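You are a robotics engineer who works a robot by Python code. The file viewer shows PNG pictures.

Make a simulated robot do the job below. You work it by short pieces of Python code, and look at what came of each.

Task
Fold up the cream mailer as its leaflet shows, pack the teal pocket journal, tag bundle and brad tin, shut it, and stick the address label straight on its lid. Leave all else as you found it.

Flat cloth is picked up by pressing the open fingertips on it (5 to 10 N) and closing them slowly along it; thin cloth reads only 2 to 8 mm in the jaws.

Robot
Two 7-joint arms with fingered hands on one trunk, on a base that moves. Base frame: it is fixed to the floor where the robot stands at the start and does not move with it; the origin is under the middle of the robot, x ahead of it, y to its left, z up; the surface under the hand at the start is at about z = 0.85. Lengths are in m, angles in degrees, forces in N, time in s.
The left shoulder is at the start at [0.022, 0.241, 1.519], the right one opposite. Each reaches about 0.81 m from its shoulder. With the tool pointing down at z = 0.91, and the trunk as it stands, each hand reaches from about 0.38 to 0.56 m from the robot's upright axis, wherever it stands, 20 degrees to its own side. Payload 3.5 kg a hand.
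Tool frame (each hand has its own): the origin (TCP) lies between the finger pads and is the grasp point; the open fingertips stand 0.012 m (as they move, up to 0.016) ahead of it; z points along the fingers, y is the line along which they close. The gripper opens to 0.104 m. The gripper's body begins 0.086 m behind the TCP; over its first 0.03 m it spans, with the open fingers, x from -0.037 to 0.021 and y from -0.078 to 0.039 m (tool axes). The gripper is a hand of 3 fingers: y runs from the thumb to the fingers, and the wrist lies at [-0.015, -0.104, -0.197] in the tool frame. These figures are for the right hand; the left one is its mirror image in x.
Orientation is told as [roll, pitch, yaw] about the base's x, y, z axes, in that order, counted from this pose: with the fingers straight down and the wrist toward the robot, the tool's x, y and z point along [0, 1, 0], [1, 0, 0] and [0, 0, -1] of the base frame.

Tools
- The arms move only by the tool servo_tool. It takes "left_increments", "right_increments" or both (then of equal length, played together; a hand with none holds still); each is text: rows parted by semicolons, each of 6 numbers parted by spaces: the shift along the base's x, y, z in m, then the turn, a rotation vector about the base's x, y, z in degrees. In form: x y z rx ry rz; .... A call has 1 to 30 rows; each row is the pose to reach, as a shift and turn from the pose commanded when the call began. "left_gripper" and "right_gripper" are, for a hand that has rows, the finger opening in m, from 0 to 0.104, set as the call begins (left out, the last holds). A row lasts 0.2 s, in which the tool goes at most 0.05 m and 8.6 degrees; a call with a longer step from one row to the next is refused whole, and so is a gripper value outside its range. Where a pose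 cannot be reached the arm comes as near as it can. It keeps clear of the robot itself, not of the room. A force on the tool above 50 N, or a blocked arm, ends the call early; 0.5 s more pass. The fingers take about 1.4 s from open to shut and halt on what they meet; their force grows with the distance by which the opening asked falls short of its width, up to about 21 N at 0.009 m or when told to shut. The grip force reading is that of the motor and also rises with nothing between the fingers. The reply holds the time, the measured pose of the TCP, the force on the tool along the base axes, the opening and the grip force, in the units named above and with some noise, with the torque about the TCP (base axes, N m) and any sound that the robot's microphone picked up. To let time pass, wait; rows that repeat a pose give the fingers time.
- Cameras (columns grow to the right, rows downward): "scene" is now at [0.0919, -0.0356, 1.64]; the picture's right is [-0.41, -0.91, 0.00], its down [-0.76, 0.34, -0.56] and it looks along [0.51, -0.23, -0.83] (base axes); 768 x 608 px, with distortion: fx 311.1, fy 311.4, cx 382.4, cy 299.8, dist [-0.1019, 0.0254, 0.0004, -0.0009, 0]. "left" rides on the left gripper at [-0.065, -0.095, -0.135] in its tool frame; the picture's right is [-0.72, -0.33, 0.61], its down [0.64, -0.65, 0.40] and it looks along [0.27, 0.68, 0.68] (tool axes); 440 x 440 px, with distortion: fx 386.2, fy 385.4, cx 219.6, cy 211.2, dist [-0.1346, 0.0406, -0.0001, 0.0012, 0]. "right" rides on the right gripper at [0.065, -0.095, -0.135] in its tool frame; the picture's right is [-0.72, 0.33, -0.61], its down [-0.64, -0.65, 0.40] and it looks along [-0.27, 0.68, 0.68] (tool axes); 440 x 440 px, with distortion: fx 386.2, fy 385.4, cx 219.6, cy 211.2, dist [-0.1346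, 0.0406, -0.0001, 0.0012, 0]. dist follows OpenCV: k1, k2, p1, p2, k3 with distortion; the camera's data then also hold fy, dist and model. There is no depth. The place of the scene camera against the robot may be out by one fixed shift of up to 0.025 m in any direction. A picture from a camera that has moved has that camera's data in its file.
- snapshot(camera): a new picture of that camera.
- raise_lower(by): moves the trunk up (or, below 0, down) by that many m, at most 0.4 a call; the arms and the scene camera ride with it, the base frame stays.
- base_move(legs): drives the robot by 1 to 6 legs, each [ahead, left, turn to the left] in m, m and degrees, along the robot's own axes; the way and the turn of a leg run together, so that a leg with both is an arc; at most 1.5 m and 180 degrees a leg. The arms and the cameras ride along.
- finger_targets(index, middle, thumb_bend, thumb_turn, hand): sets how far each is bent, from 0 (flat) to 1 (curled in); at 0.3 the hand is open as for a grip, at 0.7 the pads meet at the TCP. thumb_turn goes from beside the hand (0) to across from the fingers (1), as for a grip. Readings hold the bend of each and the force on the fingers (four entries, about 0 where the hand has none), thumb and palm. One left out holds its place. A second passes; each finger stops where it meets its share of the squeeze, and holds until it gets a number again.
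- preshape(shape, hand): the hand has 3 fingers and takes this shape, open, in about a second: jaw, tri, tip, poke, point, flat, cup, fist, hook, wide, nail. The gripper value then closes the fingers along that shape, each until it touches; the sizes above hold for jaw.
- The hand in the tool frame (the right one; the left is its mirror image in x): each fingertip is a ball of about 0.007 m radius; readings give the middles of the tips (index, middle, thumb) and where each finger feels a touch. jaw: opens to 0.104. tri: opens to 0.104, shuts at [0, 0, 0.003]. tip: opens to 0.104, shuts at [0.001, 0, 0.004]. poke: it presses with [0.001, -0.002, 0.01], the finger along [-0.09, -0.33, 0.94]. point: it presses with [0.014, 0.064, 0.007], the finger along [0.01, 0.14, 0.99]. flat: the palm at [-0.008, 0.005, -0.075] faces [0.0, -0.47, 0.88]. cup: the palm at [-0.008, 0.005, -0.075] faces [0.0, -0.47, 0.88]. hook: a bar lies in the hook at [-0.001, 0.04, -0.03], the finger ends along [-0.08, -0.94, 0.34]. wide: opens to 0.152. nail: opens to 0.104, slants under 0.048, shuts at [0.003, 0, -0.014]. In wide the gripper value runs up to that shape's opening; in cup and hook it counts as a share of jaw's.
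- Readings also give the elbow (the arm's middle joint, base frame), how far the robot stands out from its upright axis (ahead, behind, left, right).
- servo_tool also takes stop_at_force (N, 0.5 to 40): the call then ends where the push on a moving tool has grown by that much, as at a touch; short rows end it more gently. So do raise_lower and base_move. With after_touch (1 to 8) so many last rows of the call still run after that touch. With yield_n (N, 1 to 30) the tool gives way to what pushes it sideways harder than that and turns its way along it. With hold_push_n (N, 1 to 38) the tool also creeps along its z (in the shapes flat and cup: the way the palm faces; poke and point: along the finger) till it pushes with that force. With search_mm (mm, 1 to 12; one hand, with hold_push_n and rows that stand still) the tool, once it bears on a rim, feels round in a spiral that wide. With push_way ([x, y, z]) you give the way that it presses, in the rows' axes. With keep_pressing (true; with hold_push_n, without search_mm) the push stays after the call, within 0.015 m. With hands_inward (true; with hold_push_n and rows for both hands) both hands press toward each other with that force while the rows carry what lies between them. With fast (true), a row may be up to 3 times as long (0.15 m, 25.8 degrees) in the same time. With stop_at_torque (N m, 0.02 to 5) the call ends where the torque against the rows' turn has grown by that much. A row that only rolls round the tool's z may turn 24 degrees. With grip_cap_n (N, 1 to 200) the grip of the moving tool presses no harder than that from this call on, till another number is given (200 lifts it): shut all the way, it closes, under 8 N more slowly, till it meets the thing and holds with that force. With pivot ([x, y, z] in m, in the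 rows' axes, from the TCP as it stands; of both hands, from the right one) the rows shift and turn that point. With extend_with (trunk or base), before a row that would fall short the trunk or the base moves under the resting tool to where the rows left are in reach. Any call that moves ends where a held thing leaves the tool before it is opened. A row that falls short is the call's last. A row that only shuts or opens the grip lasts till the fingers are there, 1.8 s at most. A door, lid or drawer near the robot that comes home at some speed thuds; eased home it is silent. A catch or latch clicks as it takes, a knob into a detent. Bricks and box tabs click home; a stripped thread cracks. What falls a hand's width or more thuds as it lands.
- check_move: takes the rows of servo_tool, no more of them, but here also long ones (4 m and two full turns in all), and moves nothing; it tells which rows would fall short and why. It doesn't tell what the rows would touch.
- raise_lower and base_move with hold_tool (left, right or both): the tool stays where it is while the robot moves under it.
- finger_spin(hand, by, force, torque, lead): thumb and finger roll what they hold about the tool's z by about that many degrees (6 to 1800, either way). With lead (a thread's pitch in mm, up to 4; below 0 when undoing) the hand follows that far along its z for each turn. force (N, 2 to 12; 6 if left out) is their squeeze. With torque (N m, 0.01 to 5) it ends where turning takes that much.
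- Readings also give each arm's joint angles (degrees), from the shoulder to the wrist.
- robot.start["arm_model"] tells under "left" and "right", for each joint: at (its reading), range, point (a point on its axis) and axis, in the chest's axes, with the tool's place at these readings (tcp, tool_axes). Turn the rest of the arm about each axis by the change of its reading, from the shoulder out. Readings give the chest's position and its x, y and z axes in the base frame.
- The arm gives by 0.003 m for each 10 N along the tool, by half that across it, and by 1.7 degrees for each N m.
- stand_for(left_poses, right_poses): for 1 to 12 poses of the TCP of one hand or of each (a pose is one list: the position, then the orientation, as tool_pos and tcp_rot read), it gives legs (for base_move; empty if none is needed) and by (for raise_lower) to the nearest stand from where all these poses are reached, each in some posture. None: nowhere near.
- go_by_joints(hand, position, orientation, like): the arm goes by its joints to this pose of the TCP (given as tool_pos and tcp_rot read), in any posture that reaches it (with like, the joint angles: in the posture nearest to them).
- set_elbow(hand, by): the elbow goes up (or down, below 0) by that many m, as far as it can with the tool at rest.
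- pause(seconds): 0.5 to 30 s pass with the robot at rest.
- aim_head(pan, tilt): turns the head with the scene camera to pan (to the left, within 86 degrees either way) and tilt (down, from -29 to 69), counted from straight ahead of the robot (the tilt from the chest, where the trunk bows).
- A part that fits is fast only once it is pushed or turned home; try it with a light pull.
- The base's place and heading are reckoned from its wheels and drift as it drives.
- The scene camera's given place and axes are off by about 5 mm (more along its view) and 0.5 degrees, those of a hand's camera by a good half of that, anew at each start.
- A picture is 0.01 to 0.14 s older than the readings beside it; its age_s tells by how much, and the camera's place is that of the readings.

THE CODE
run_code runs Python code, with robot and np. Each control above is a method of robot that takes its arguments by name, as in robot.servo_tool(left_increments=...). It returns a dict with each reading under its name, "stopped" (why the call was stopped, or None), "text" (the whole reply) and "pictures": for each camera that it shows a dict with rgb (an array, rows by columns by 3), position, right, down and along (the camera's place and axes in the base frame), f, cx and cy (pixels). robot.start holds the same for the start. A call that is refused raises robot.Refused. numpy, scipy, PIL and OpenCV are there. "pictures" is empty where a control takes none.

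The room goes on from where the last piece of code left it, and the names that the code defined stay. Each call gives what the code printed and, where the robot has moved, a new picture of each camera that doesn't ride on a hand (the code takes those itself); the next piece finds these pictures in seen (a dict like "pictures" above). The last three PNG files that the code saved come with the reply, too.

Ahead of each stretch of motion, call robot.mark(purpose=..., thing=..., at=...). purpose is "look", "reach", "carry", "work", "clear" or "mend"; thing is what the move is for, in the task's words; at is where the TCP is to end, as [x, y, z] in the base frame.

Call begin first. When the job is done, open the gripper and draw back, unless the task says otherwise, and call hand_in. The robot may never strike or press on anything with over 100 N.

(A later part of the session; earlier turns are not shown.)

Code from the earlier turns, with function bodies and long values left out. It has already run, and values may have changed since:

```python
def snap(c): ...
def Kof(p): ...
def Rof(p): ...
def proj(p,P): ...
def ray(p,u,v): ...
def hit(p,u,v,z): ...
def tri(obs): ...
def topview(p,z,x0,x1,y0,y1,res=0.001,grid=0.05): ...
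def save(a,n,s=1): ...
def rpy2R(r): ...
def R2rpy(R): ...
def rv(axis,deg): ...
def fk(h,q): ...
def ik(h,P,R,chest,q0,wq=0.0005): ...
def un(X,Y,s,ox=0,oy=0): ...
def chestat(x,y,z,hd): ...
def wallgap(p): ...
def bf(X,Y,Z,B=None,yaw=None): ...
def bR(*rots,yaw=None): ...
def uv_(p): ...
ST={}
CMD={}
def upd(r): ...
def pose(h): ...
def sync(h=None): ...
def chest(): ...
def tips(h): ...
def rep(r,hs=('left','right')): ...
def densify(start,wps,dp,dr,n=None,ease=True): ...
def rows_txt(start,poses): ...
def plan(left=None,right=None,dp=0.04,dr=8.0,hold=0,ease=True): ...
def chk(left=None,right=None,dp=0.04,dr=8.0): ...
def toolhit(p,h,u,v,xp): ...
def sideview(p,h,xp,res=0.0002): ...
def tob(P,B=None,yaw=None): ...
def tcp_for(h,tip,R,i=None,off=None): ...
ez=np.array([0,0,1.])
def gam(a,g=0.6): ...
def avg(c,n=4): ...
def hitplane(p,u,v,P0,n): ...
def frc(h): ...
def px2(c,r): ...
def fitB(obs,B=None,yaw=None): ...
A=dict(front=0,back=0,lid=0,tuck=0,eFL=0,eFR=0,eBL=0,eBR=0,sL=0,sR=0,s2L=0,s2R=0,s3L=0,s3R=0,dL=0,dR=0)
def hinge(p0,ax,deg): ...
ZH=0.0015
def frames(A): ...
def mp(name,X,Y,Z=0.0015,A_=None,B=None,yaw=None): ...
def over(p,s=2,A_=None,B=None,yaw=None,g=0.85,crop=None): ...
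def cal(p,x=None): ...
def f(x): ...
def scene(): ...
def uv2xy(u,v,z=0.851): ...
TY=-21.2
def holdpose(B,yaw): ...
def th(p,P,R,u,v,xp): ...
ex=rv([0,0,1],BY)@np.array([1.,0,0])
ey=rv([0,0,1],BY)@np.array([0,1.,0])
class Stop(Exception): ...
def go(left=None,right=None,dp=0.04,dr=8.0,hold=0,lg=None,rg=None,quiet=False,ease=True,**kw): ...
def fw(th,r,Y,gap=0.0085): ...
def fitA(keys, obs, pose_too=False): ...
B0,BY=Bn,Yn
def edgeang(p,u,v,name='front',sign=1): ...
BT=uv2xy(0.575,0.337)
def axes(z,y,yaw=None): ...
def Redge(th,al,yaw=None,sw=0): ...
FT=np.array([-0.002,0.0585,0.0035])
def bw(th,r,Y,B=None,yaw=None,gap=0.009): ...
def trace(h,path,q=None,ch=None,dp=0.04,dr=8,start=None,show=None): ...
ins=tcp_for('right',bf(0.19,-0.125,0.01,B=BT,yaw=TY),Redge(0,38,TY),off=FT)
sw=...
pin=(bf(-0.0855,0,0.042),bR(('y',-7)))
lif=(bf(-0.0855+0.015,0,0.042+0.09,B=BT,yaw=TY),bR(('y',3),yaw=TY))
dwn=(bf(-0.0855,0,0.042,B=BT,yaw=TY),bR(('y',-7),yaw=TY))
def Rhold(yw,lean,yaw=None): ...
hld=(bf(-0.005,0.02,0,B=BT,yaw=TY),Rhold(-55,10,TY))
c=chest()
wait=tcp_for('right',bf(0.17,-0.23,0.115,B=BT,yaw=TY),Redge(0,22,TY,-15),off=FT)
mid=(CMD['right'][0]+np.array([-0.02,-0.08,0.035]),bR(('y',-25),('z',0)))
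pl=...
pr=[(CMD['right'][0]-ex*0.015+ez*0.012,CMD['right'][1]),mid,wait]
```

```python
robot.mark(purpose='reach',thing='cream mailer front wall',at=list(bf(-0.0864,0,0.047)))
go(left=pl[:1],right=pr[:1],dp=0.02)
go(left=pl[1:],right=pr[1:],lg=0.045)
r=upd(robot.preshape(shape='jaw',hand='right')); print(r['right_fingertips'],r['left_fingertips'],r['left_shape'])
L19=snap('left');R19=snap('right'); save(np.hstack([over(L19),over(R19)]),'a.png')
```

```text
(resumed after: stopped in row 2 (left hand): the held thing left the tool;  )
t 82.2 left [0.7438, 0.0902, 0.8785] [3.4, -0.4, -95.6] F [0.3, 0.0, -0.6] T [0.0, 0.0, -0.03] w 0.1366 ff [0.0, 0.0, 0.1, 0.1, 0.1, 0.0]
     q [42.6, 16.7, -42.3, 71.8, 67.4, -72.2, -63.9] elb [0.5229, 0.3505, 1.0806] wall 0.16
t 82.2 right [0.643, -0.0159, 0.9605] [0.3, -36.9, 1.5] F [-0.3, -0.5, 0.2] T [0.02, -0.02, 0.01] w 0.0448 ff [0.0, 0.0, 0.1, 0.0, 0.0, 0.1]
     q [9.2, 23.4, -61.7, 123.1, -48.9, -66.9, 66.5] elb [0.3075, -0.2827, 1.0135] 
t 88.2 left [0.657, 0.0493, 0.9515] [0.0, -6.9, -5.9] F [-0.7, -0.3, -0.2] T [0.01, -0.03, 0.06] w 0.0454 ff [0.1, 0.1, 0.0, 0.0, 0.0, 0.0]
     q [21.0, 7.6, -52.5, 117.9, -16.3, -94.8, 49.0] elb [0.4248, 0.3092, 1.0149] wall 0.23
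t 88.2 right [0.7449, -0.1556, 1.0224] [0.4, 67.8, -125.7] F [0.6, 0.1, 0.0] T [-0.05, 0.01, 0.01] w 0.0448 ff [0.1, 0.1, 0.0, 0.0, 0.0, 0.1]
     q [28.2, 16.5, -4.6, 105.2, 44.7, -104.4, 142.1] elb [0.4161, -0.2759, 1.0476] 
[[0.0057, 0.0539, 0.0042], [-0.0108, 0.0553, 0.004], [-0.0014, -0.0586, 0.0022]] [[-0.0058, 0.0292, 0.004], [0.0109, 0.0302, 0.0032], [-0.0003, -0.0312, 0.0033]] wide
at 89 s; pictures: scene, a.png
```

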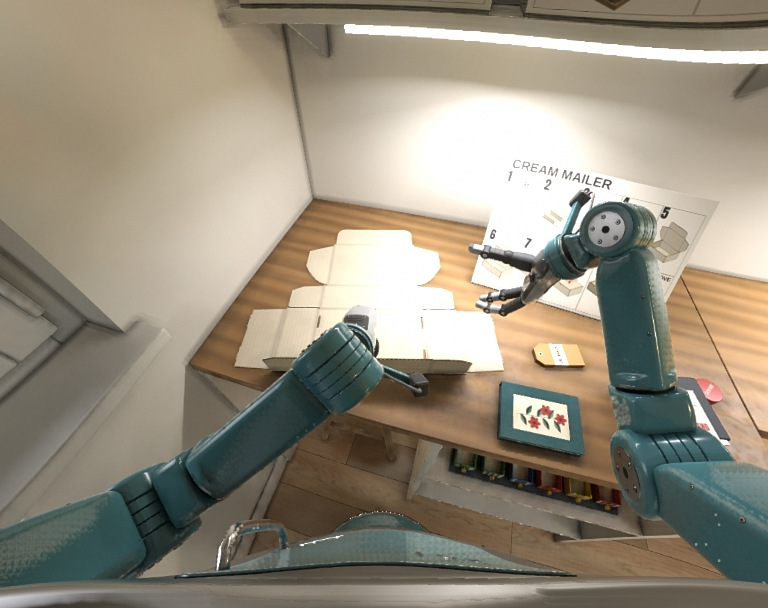

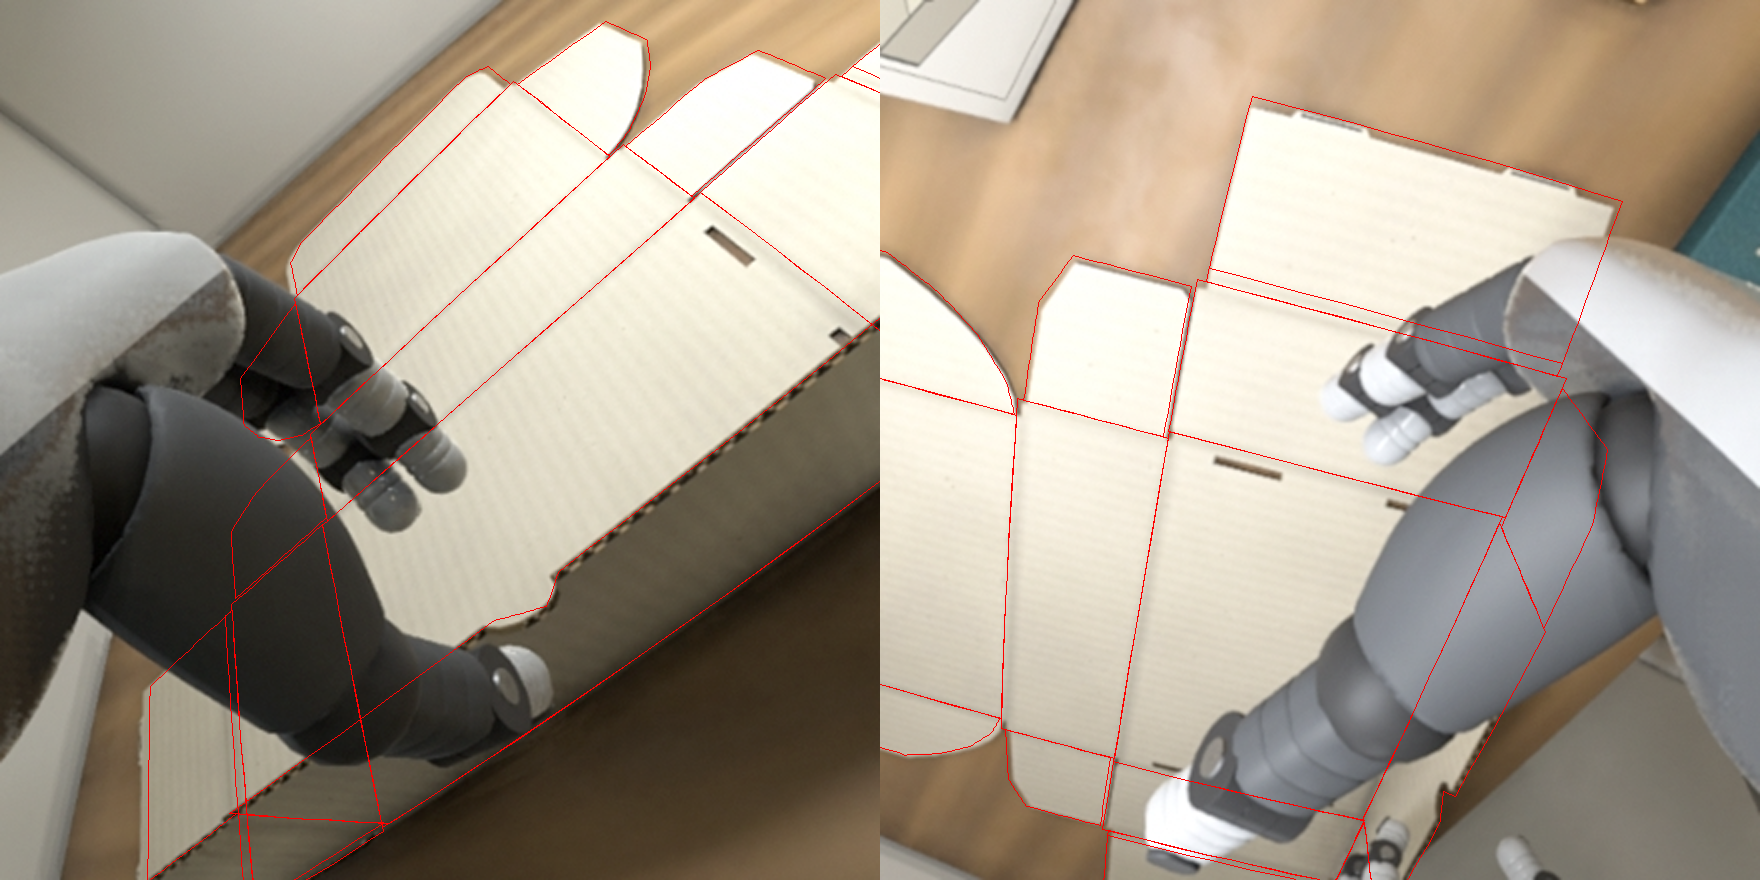

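```python
B0=B0+ey*0.002
pin=(bf(-0.0864,0,0.047),bR(('y',-7)))
go(left=[pin],dp=0.02,lg=0.035)
r=go(left=[pin],hold=2,lg=0.0,grip_cap_n=15)
print(ST['left_fingertips'],ST['left_grasp_force'])
robot.mark(purpose='carry',thing='cream mailer',at=list(bf(-0.07,0,0.135,B=BT,yaw=TY)))
LOOSE=False
r=go(left=[(bf(-0.083,0,0.047+0.04),bR(('y',-3)))],dp=0.012)
L20=snap('left');R20=snap('right'); save(np.hstack([L20['rgb'],R20['rgb']]),'a.png',2)
```

```text
t 90.2 left [0.6653, 0.0515, 0.8967] [0.0, -7.0, -6.0] F [-0.3, -0.1, 0.2] T [-0.01, -0.01, -0.01] w 0.0344 ff [0.0, 0.0, 0.0, 0.0, 0.0, 0.0]
     q [18.6, 9.7, -53.8, 109.6, -17.5, -84.2, 53.5] elb [0.4151, 0.3197, 1.0115] wall 0.22
   left_mean force [0.05, -0.1, 0.08]
   left_touch [[-0.0056, 0.0003, 0.0036], [0.0111, 0.0002, 0.0033], [-0.0004, -0.0037, 0.0014]]
   right_mean force [-0.18, -0.14, -0.13]
t 92.5 left [0.6651, 0.0517, 0.8969] [0.0, -7.0, -5.9] F [-1.1, 0.5, -0.6] T [0.03, -0.02, 0.03] w 0.0 ff [10.5, 2.6, 0.0, 0.0, 13.5, 0.0]
     q [18.6, 9.8, -53.8, 109.7, -17.6, -84.2, 53.5] elb [0.4151, 0.3197, 1.0115] wall 0.22
[[-0.0069, 0.0039, 0.0034], [0.0107, 0.0051, 0.0035], [0.0, -0.0085, 0.003]] 14.9
   left_touch [[-0.0068, -0.0001, 0.004], [0.0105, 0.0004, 0.003], [-0.0011, -0.0029, 0.0026]]
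t 94.0 left [0.6668, 0.0514, 0.938] [0.3, -2.8, -6.2] F [0.7, 0.3, -0.8] T [0.04, 0.01, 0.02] w 0.0 ff [10.5, 2.8, 0.1, 0.0, 13.3, 0.1]
     q [22.7, 6.8, -50.2, 113.3, -11.4, -94.3, 47.7] elb [0.4352, 0.3012, 1.0148] wall 0.23
at 94 s; pictures: scene, a.png
```

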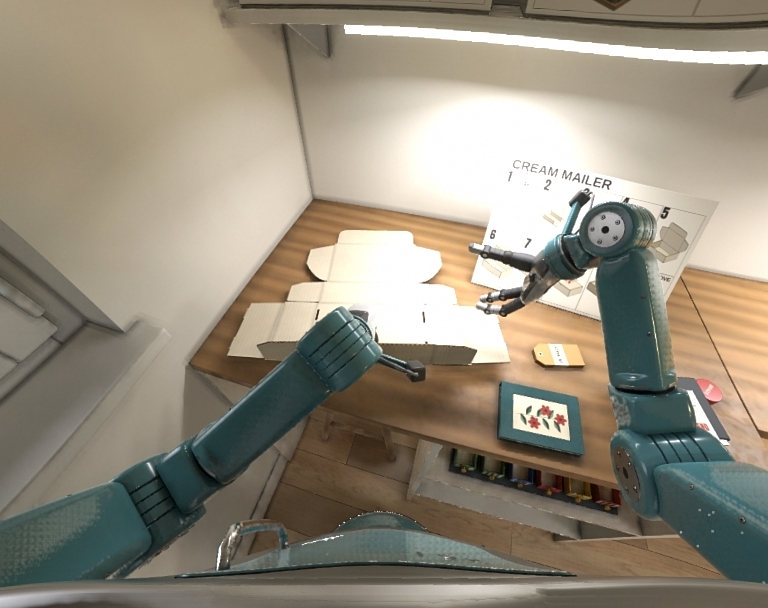

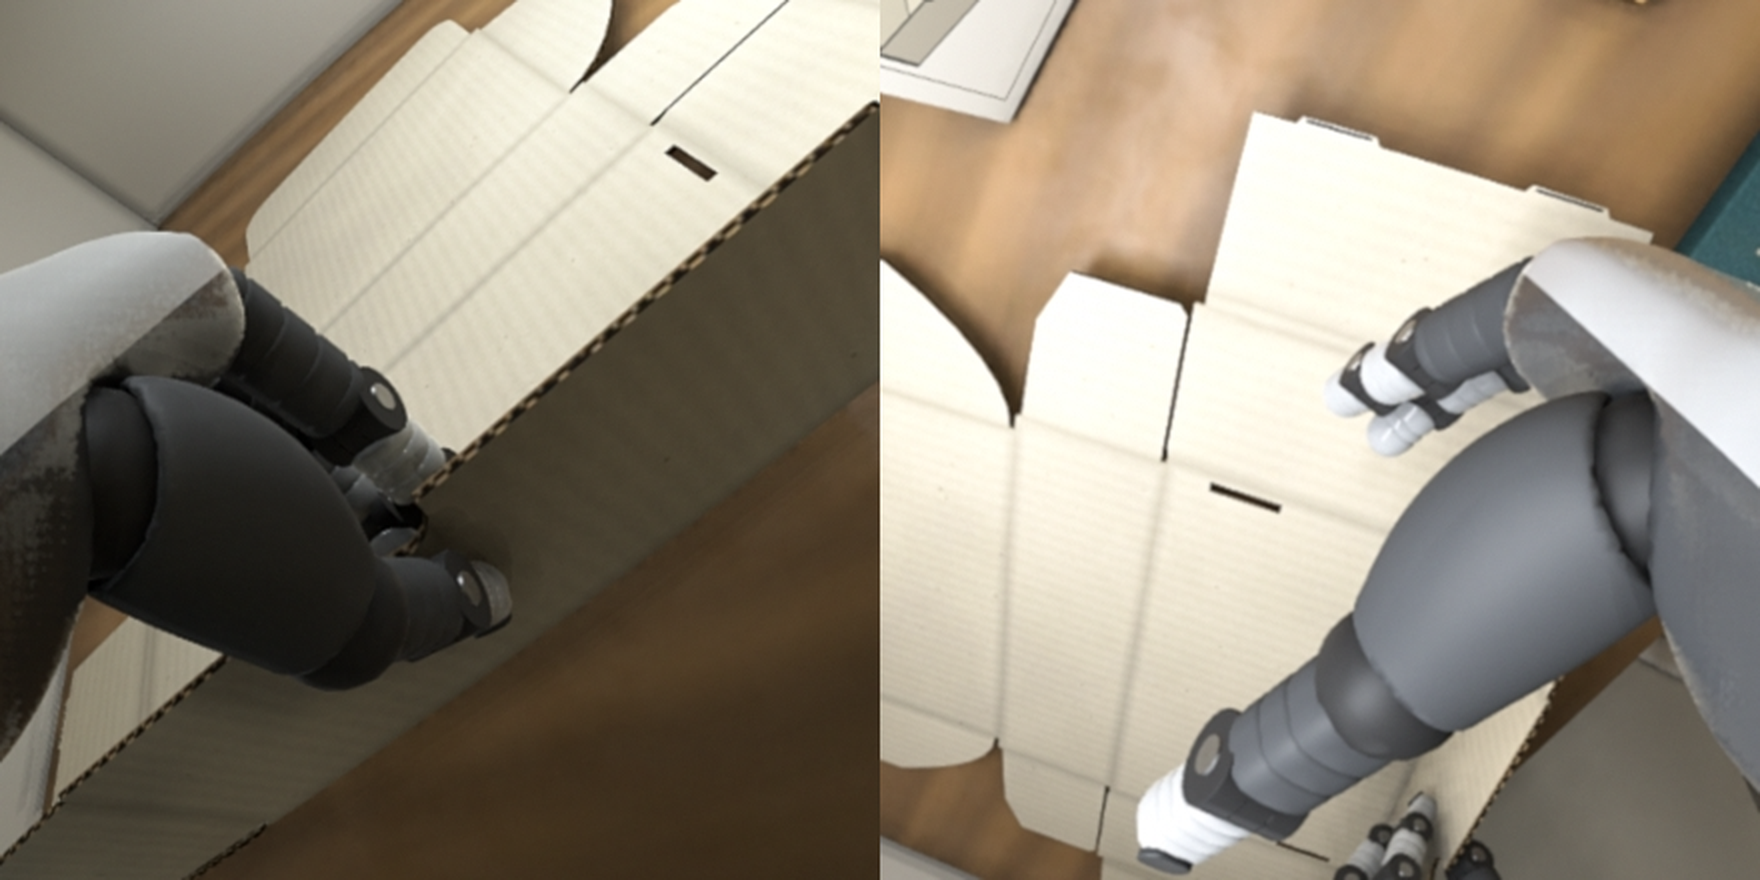

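```python
dB=np.array([-0.04,-0.02,0])
lif=(bf(-0.0864+0.016,0,0.047+0.088,B=BT,yaw=TY),bR(('y',4),yaw=TY))
pl=[(lif[0]-dB,lif[1])]
trace('left',pl); r=chk(left=pl)
if 'every row' in r['text']:
    go(left=pl,dp=0.012,dr=2)
    hd=ST['robot x, y, heading'][2]; leg=rv([0,0,1],-hd)@dB
    r=upd(robot.base_move(legs=[[float(leg[0]),float(leg[1]),0]])); rep(r); sync(); print(r['robot x, y, heading'])
    L21=snap('left');R21=snap('right'); save(np.hstack([L21['rgb'],R21['rgb']]),'a.png',2)
```

```text
0 [  21.   24.  -35.  134.   17. -102.   32.] err 0.000 0 elb [0.43 0.4  1.03] wr [0.55 0.2  1.19] wall 0.13 0.27
every row is in reach
left fingertips at the last pose, as now bent (base frame): [[0.633, 0.144, 0.982], [0.641, 0.161, 0.982], [0.625, 0.155, 0.983]]
   left_touch [[-0.003, -0.0003, 0.0026], [0.0111, -0.0004, 0.0033], [0.0005, -0.0031, 0.0021]]
t 97.2 left [0.6327, 0.1533, 0.986] [0.2, 4.1, -21.1] F [0.1, 0.2, -0.2] T [-0.02, 0.01, 0.03] w 0.0007 ff [10.9, 2.6, 0.1, 0.1, 13.2, 0.0]
     q [21.1, 24.2, -35.3, 134.5, 17.1, -102.0, 32.3] elb [0.4351, 0.3979, 1.035] wall 0.14
   left_touch [[-0.0027, -0.0006, 0.0038], [0.0112, -0.0007, 0.0025], [0.0008, -0.0029, 0.0029]]
t 98.4 left [0.5919, 0.1339, 0.9871] [0.2, 4.1, -21.1] F [0.4, 0.8, -0.6] T [0.0, 0.03, 0.01] w 0.0008 ff [10.5, 3.1, 0.1, 0.1, 13.5, 0.0]
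     q [21.1, 24.2, -35.2, 134.5, 17.1, -102.0, 32.3] elb [0.3941, 0.3783, 1.035] wall 0.18
t 98.4 right [0.7059, -0.175, 1.0232] [0.5, 67.8, -125.6] F [-0.4, -0.4, 0.4] T [0.02, -0.01, -0.01] w 0.1036 ff [0.1, 0.1, 0.0, 0.0, 0.1, 0.1]
     q [28.3, 16.5, -4.7, 105.2, 44.7, -104.5, 142.1] elb [0.3723, -0.2937, 1.0458] 
[0.2105, 0.0462, -5.2]
at 98 s; pictures: scene, a.png
```

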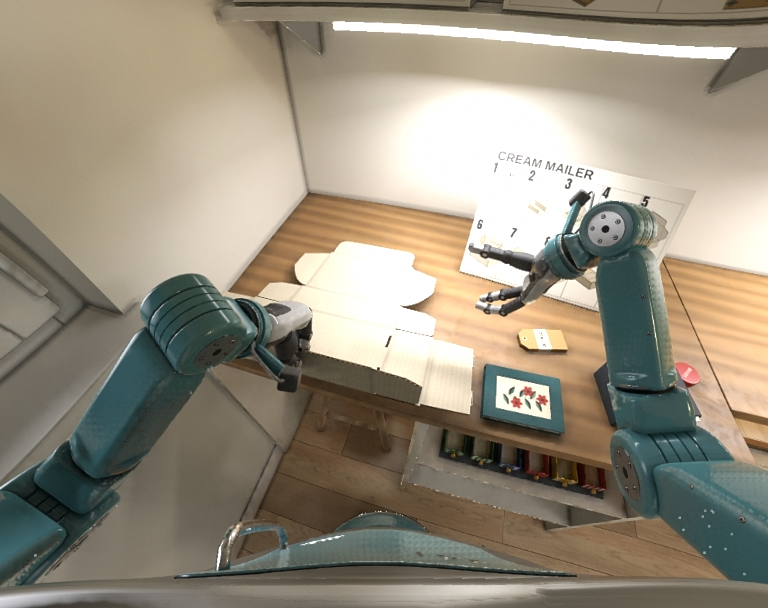

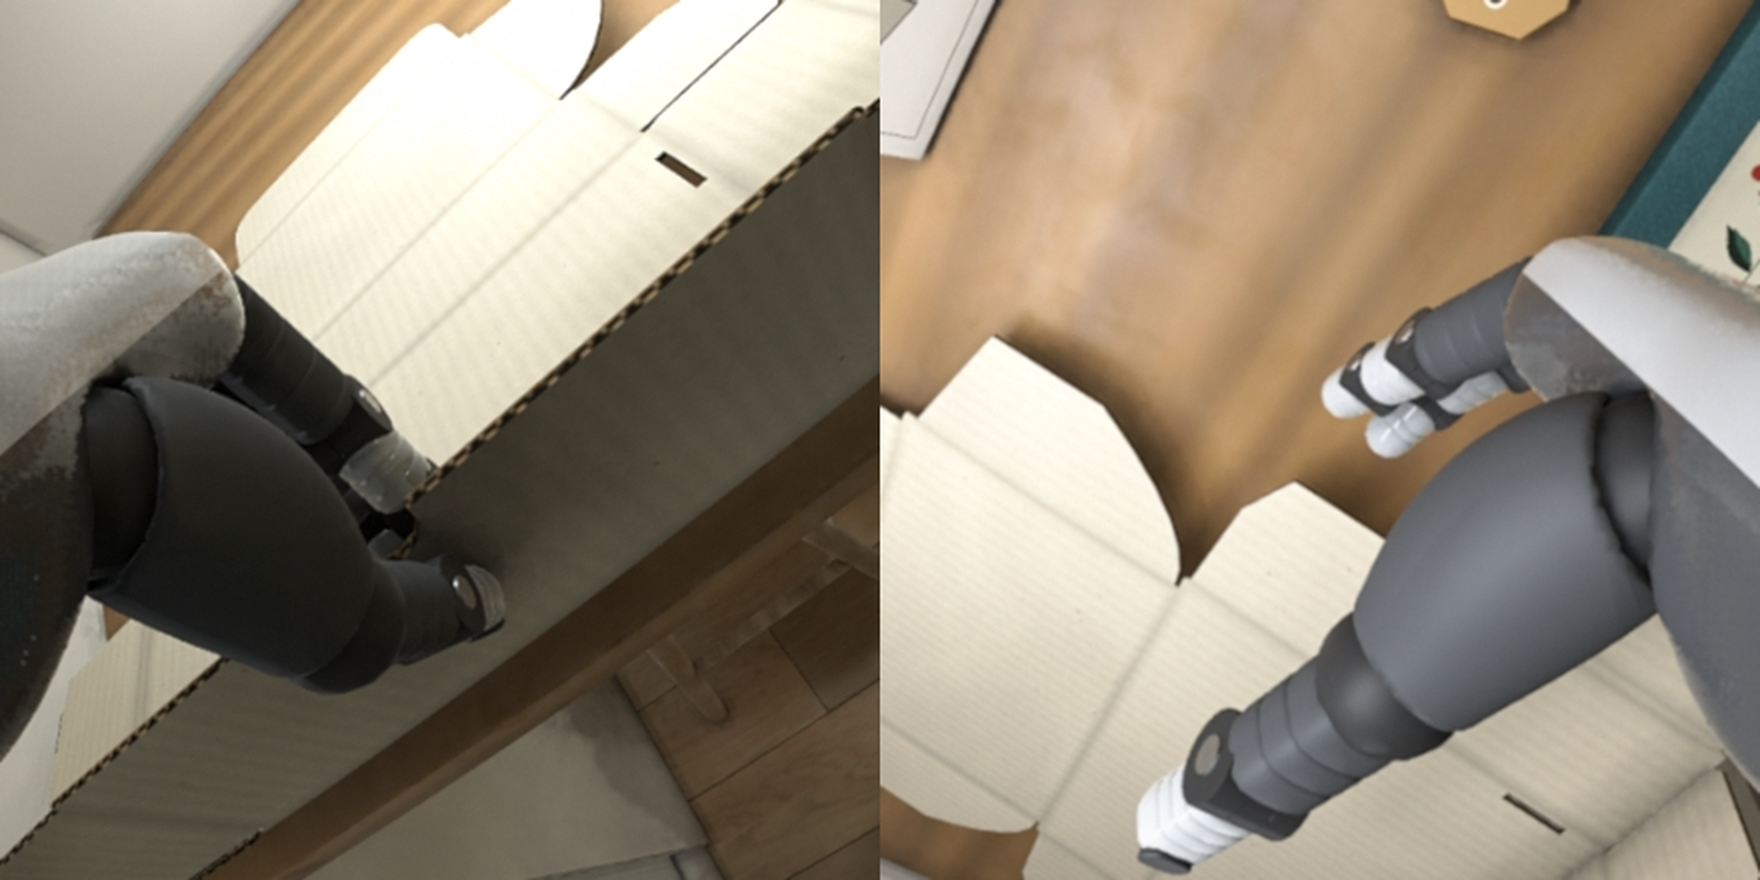

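```python
BY=TY;B0=BT.copy()
ex=rv([0,0,1],BY)@np.array([1.,0,0]); ey=rv([0,0,1],BY)@np.array([0,1.,0])
for n,a,b in [('notch',(562,98),(298,584)),('lidcorner',(467,36),(23,415))]:
    X,e=tri([(L21,a[0]/2,a[1]/2),(R21,b[0]/2,b[1]/2)]); print(n,tob(X).round(4),np.round(e,4))
S21=scene(); save(S21['rgb'][220:430,270:500],'a.png',6)
for n,(u,v),z in [('dust1',(224,405),0.022),('dust2',(116,336),0.012),('curve',(284,500),0.027),('ear',(416,481),0.038),('earch',(363,507),0.035),('notchL',(158,826),0.03)]:
    print(n,tob(hit(R21,u/2,v/2,0.851+z)).round(4))
```

```text
notch [ 0.1528 -0.1087  0.0377] [0.0018 0.0018]
lidcorner [ 0.3033 -0.1052  0.0112] [0.0003 0.0003]
dust1 [ 0.2174 -0.1687  0.022 ]
dust2 [ 0.2737 -0.1685  0.012 ]
curve [ 0.1754 -0.1418  0.027 ]
ear [ 0.1318 -0.1881  0.038 ]
earch [ 0.1446 -0.1628  0.035 ]
notchL [0.1496 0.1269 0.03  ]
at 98 s; pictures: a.png
```

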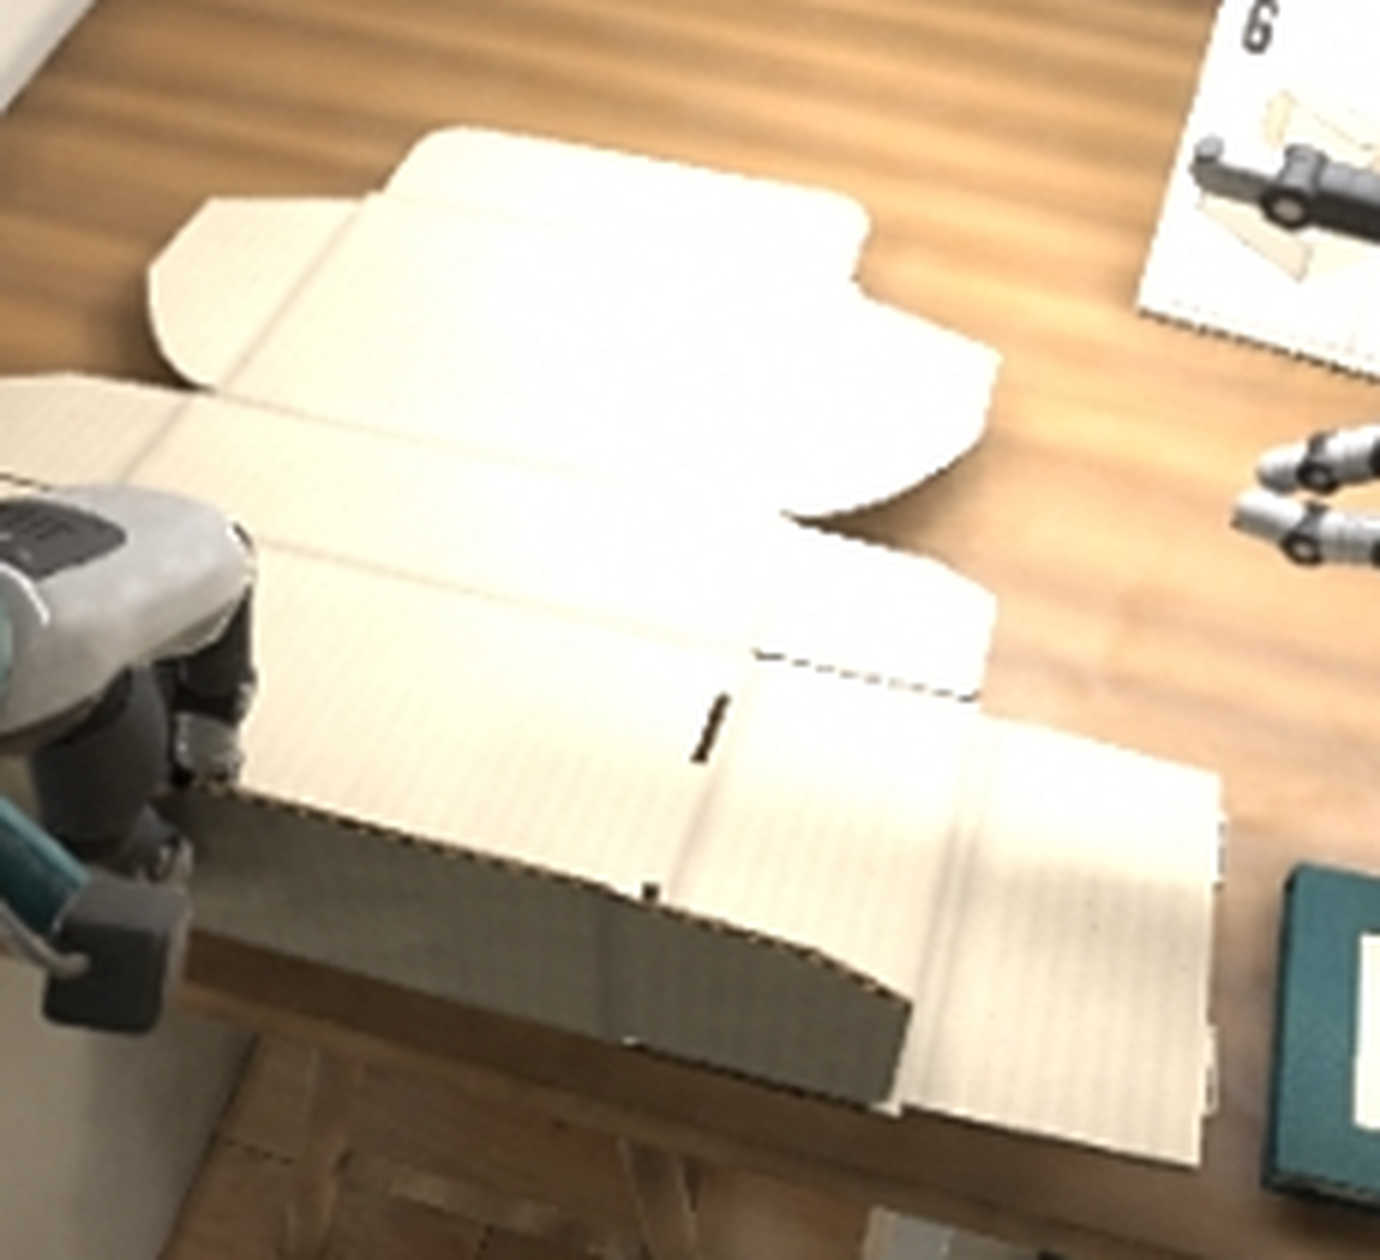

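```python
FT=np.mean(ST['right_fingertips'][:2],0); print(FT)
Rin=Redge(0,19,TY,-6)
pr=[tcp_for('right',bf(0.178,-0.222,0.045),Redge(0,20,TY,-10),off=FT),tcp_for('right',bf(0.181,-0.205,0.013),Rin,off=FT),tcp_for('right',bf(0.19,-0.118,0.012),Rin,off=FT)]
trace('right',pr); r=chk(right=pr)
if 'every row' in r['text']:
    robot.mark(purpose='reach',thing='cream mailer lid and back wall',at=list(pr[-1][0]))
    go(right=pr,dp=0.02,dr=5)
    R22=snap('right'); save(R22['rgb'],'a.png',2); print(tob(tips('right')).round(3))
```

```text
[-0.0022  0.0588  0.0039]
0 [ 32.  13.  -9.  83.  43. -90. 128.] err 0.000 0 elb [ 0.39 -0.28  1.05] wr [ 0.66 -0.27  1.12] 
1 [ 34.  11. -10.  74.  44. -85. 121.] err 0.000 0 elb [ 0.4  -0.27  1.05] wr [ 0.68 -0.27  1.08] 
2 [ 42.   2. -15.  60.  39. -78. 123.] err 0.000 0 elb [ 0.44 -0.22  1.08] wr [ 0.72 -0.19  1.08] 
every row is in reach
right fingertips at the last pose, as now bent (base frame): [[0.8, -0.078, 0.863], [0.785, -0.069, 0.862], [0.811, -0.042, 0.975]]
   left_touch [[-0.004, 0.0006, 0.0035], [0.0106, -0.0017, 0.0034], [0.0023, -0.0029, 0.0028]]
t 101.6 right [0.8029, -0.0588, 0.9198] [-0.3, 70.8, -117.3] F [-0.6, 0.1, -0.5] T [0.0, -0.02, -0.01] w 0.1037 ff [0.4, 0.0, 0.0, 0.0, 0.0, 0.0]
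     q [43.8, 6.9, -25.7, 60.1, 47.8, -73.6, 127.5] elb [0.4447, -0.2412, 1.0853] 
[[ 0.2   -0.117  0.012]
 [ 0.182 -0.116  0.012]
 [ 0.197 -0.079  0.125]]
at 102 s; pictures: scene, a.png
```

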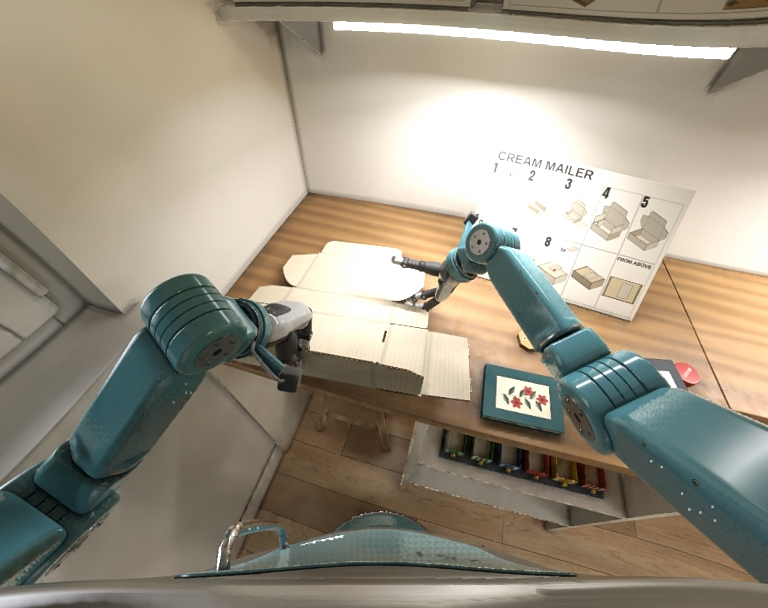

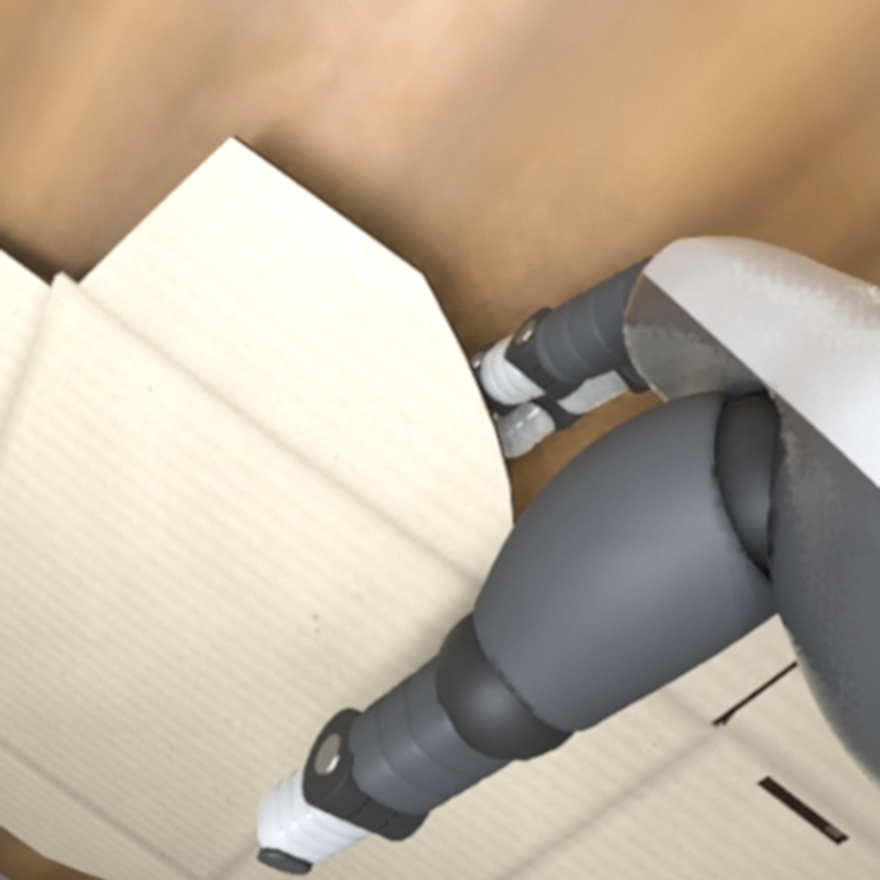

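```python
L22=snap('left'); save(L22['rgb'],'a.png',2)
for n,(u,v),z in [('lidcorner',(62,274),0.013),('dust2',(232,137),0.02),('dust1',(424,275),0.03),('slit',(716,722),0.052)]:
    print(n,tob(hit(R22,u/2,v/2,0.851+z)).round(4))
print(tob(pose('left')[0]),ST['left_fingertips'])
```

```text
lidcorner [ 0.3087 -0.075   0.013 ]
dust2 [ 0.2863 -0.14    0.02  ]
dust1 [ 0.2307 -0.1452  0.03  ]
slit [ 0.0897 -0.1022  0.052 ]
[-0.06991137  0.00245015  0.1353    ] [[-0.0026, 0.0041, 0.0029], [0.0102, 0.004, 0.0027], [0.0013, -0.0085, 0.0019]]
at 102 s; pictures: a.png
```

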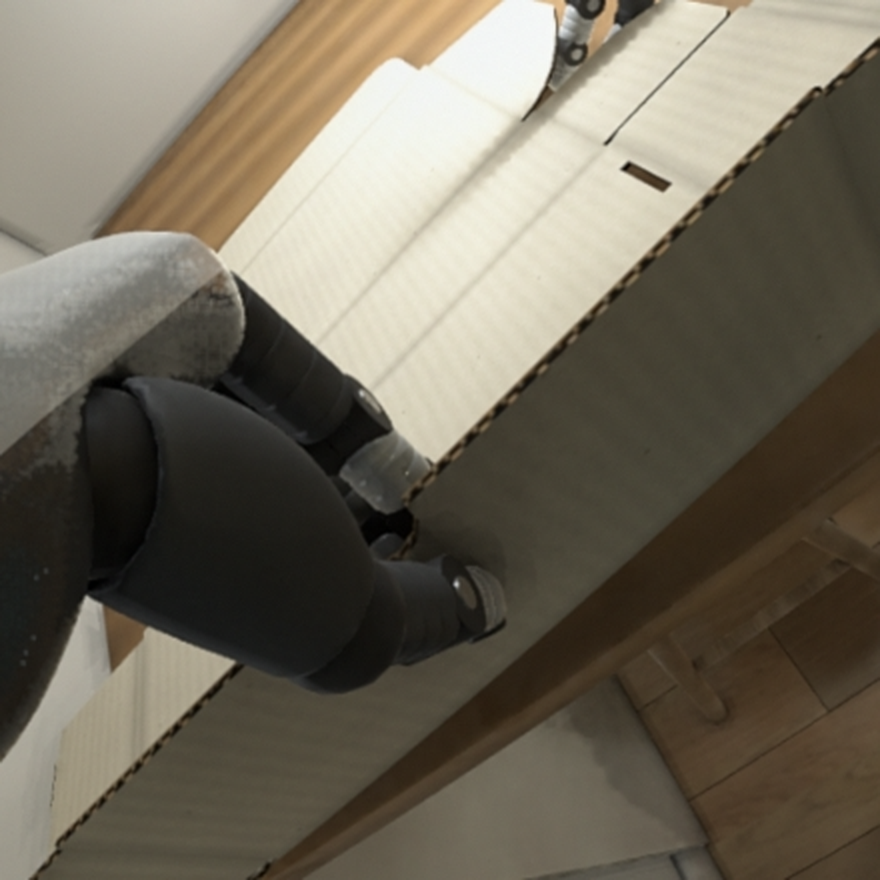

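```python
dwn=(bf(-0.0864-0.001,0.002,0.0465),bR(('y',-7),('z',-1.5)))
robot.mark(purpose='carry',thing='cream mailer',at=list(dwn[0]))
go(left=[dwn],right=[tcp_for('right',bf(0.187,-0.135,0.015),Redge(0,17,TY,-6),off=FT)],dp=0.015,dr=3)
L23=snap('left');R23=snap('right');S23=scene(); A['back']=8
save(np.hstack([over(L23),over(R23)]),'a.png'); save(over(S23,4,crop=(200,210,600,480)),'b.png')
```

```text
left_touch [[-0.0062, -0.0004, 0.0053], [0.0109, -0.0015, 0.0021], [0.0021, -0.0046, 0.0016]]
   right_touch [[0.0077, 0.0479, -0.0018], None, None]
t 103.7 left [0.5774, 0.1382, 0.8966] [0.2, -7.0, -22.7] F [-0.1, -0.2, 0.5] T [-0.04, -0.03, 0.02] w 0.0 ff [10.3, 2.2, 0.0, 0.0, 12.4, 0.1]
     q [1.3, 32.1, -38.5, 130.1, -0.4, -68.4, 34.6] elb [0.2996, 0.4231, 1.0302] wall 0.17
t 103.7 right [0.79, -0.0779, 0.9231] [0.4, 73.2, -116.9] F [-0.4, 0.7, -1.3] T [0.02, 0.04, 0.0] w 0.1026 ff [0.7, 0.0, 0.0, 0.0, 0.1, 0.0]
     q [40.4, 9.8, -23.5, 65.6, 50.0, -74.4, 126.5] elb [0.4302, -0.2556, 1.0723]
at 104 s; pictures: scene, a.png, b.png
```

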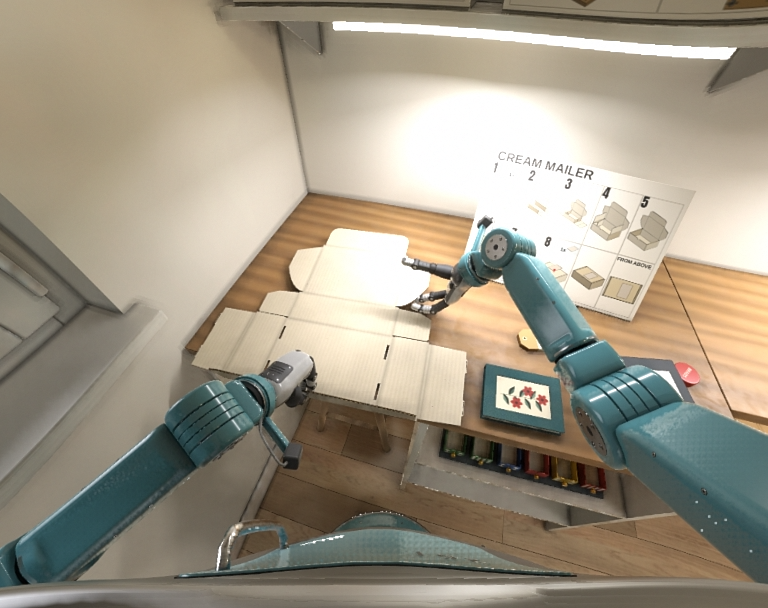

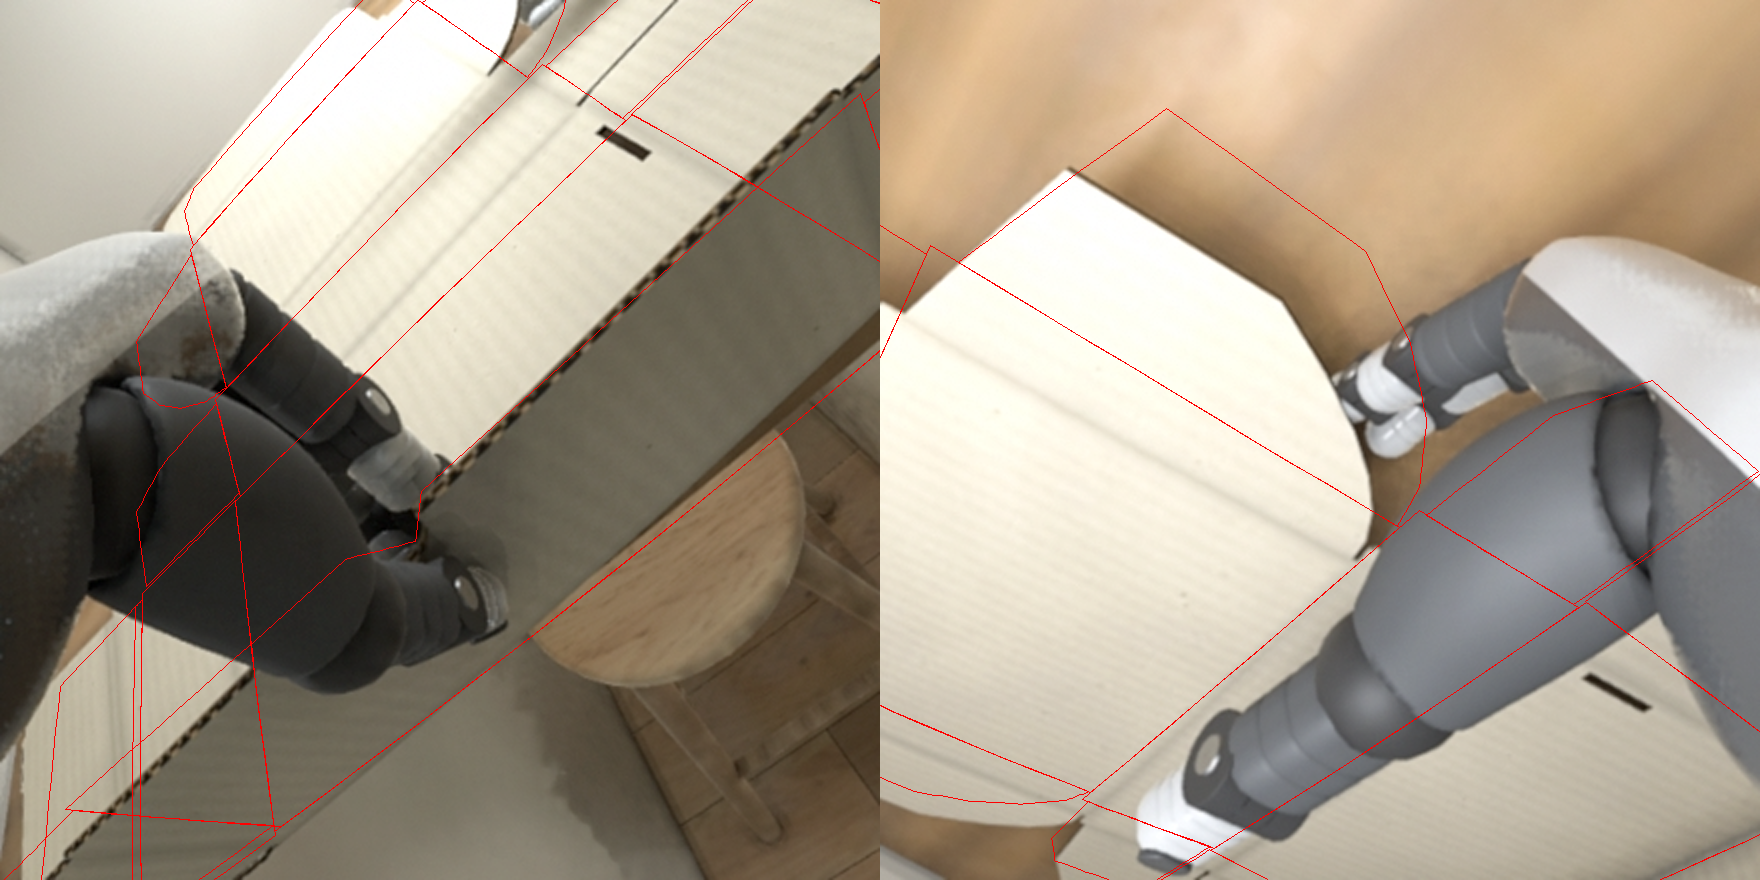

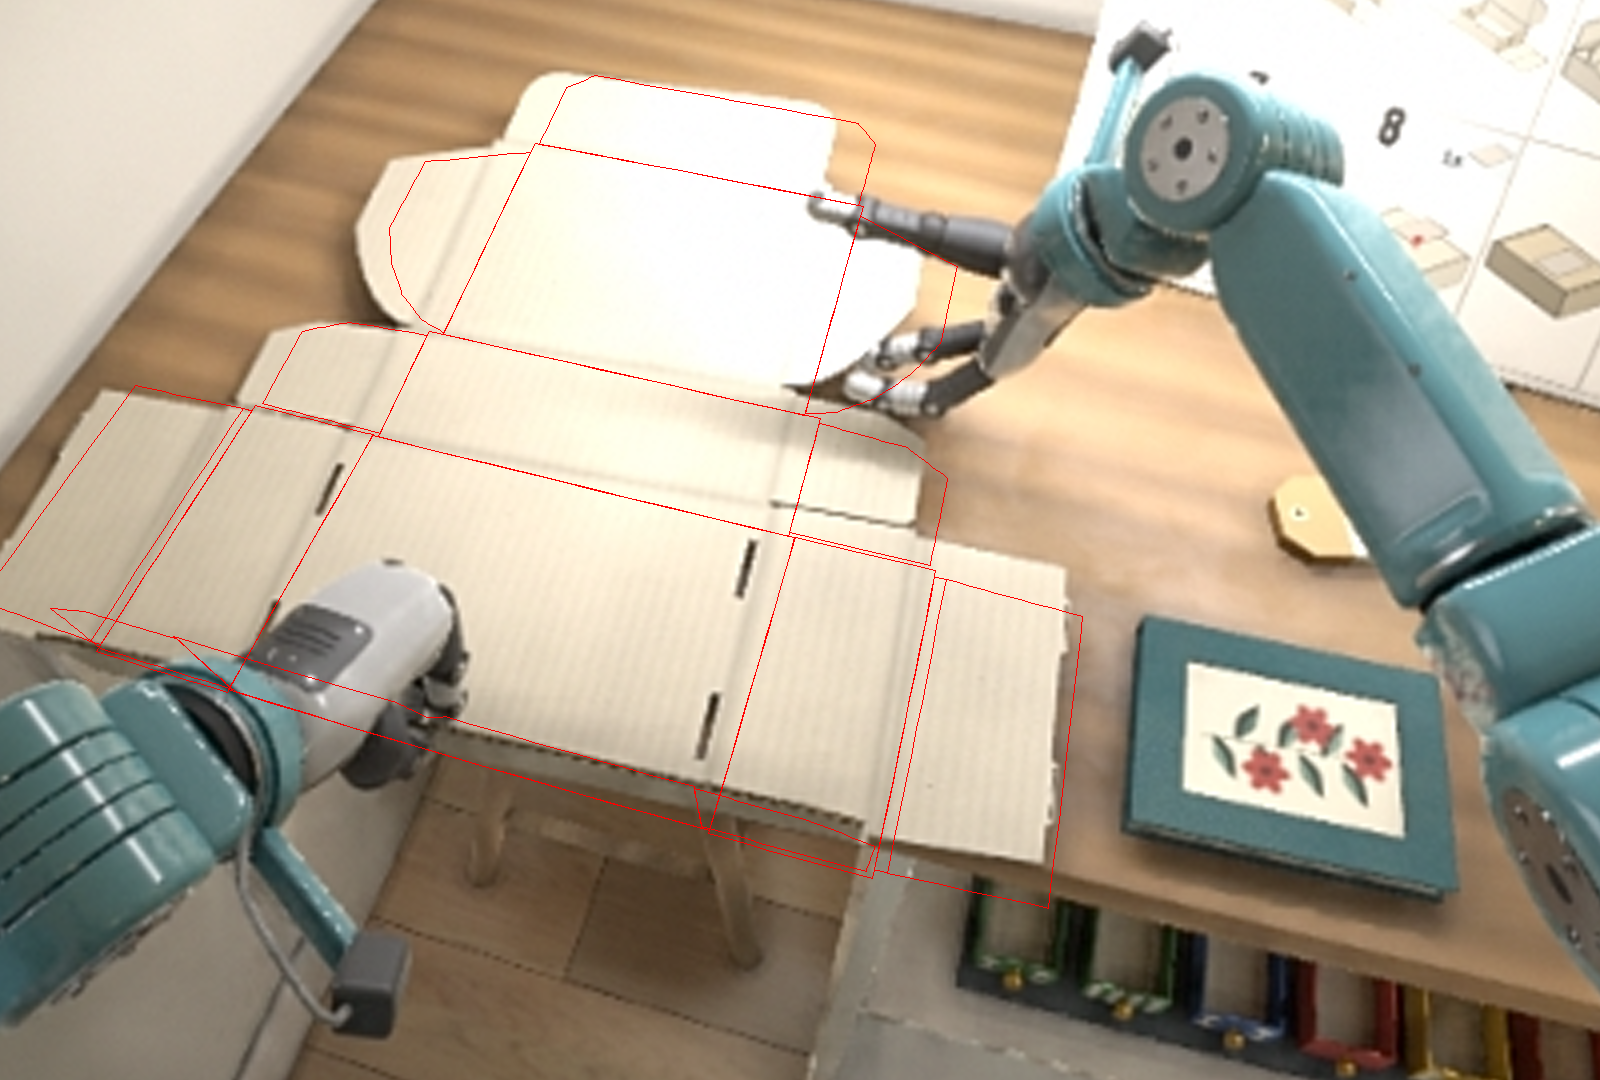

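```python
BY=-18.4; ex=rv([0,0,1],BY)@np.array([1.,0,0]); ey=rv([0,0,1],BY)@np.array([0,1.,0])
P=pose('left')[0]; B0=np.array([P[0],P[1],0.851])+ex*0.0855
LOOSE=True
robot.mark(purpose='clear',thing='cream mailer front wall',at=list(bf(-0.09,0,0.105)))
go(left=[CMD['left']],lg=0.04,hold=1,quiet=True)
go(left=[(bf(-0.093,0,0.102),CMD['left'][1])],dp=0.025)
RH=Rhold(-55,10)
robot.mark(purpose='reach',thing='cream mailer base',at=list(bf(0,0.02,0.003)))
pl=[(bf(-0.04,0.01,0.108),Rhold(-25,5)),(bf(0.0,0.02,0.095),RH),(bf(0.0,0.02,0.022),RH)]
trace('left',pl)
go(left=pl,lg=0.135,dp=0.03)
print(tob(tips('left')).round(3),ST['left_fingertips'],ST['right_touch'] if 'right_touch' in ST else None)
L24=snap('left');R24=snap('right'); save(np.hstack([over(L24),over(R24)]),'a.png')
```

```text
t 106.6 left [0.5729, 0.1403, 0.9525] [0.2, -7.0, -22.8] F [0.0, 0.3, -0.1] T [0.0, 0.0, 0.0] w 0.0389 ff [0.0, 0.1, 0.0, 0.0, 0.1, 0.1]
     q [4.8, 31.8, -36.7, 139.5, 3.7, -80.3, 33.3] elb [0.32, 0.4192, 1.0308] wall 0.17
0 [ 23.  33. -38. 126.  28. -81.  13.] err 0.000 0 elb [0.4  0.42 1.06] wr [0.55 0.2  1.16] wall 0.12 0.27
1 [ 33.  36. -41. 111.  52. -68. -24.] err 0.000 0 elb [0.43 0.43 1.08] wr [0.62 0.22 1.14] wall 0.10 0.22
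2 [ 28.  34. -44. 101.  49. -58. -31.] err 0.000 0 elb [0.42 0.42 1.07] wr [0.62 0.22 1.07] wall 0.11 0.22
t 109.4 left [0.6653, 0.13, 0.8708] [10.0, 0.2, -73.3] F [-0.3, -0.5, -0.5] T [-0.02, 0.02, -0.01] w 0.135 ff [0.0, 0.1, 0.0, 0.0, 0.0, 0.0]
     q [28.8, 34.5, -45.9, 101.2, 49.6, -57.0, -29.7] elb [0.4215, 0.424, 1.0694] wall 0.12
[[ 0.037 -0.045  0.026]
 [ 0.052 -0.036  0.027]
 [-0.044  0.081  0.029]] [[-0.0062, 0.0738, -0.0078], [0.011, 0.075, -0.0059], [0.0004, -0.0751, -0.0085]] [[0.0077, 0.0479, -0.0018], None, None]
at 109 s; pictures: scene, a.png
```

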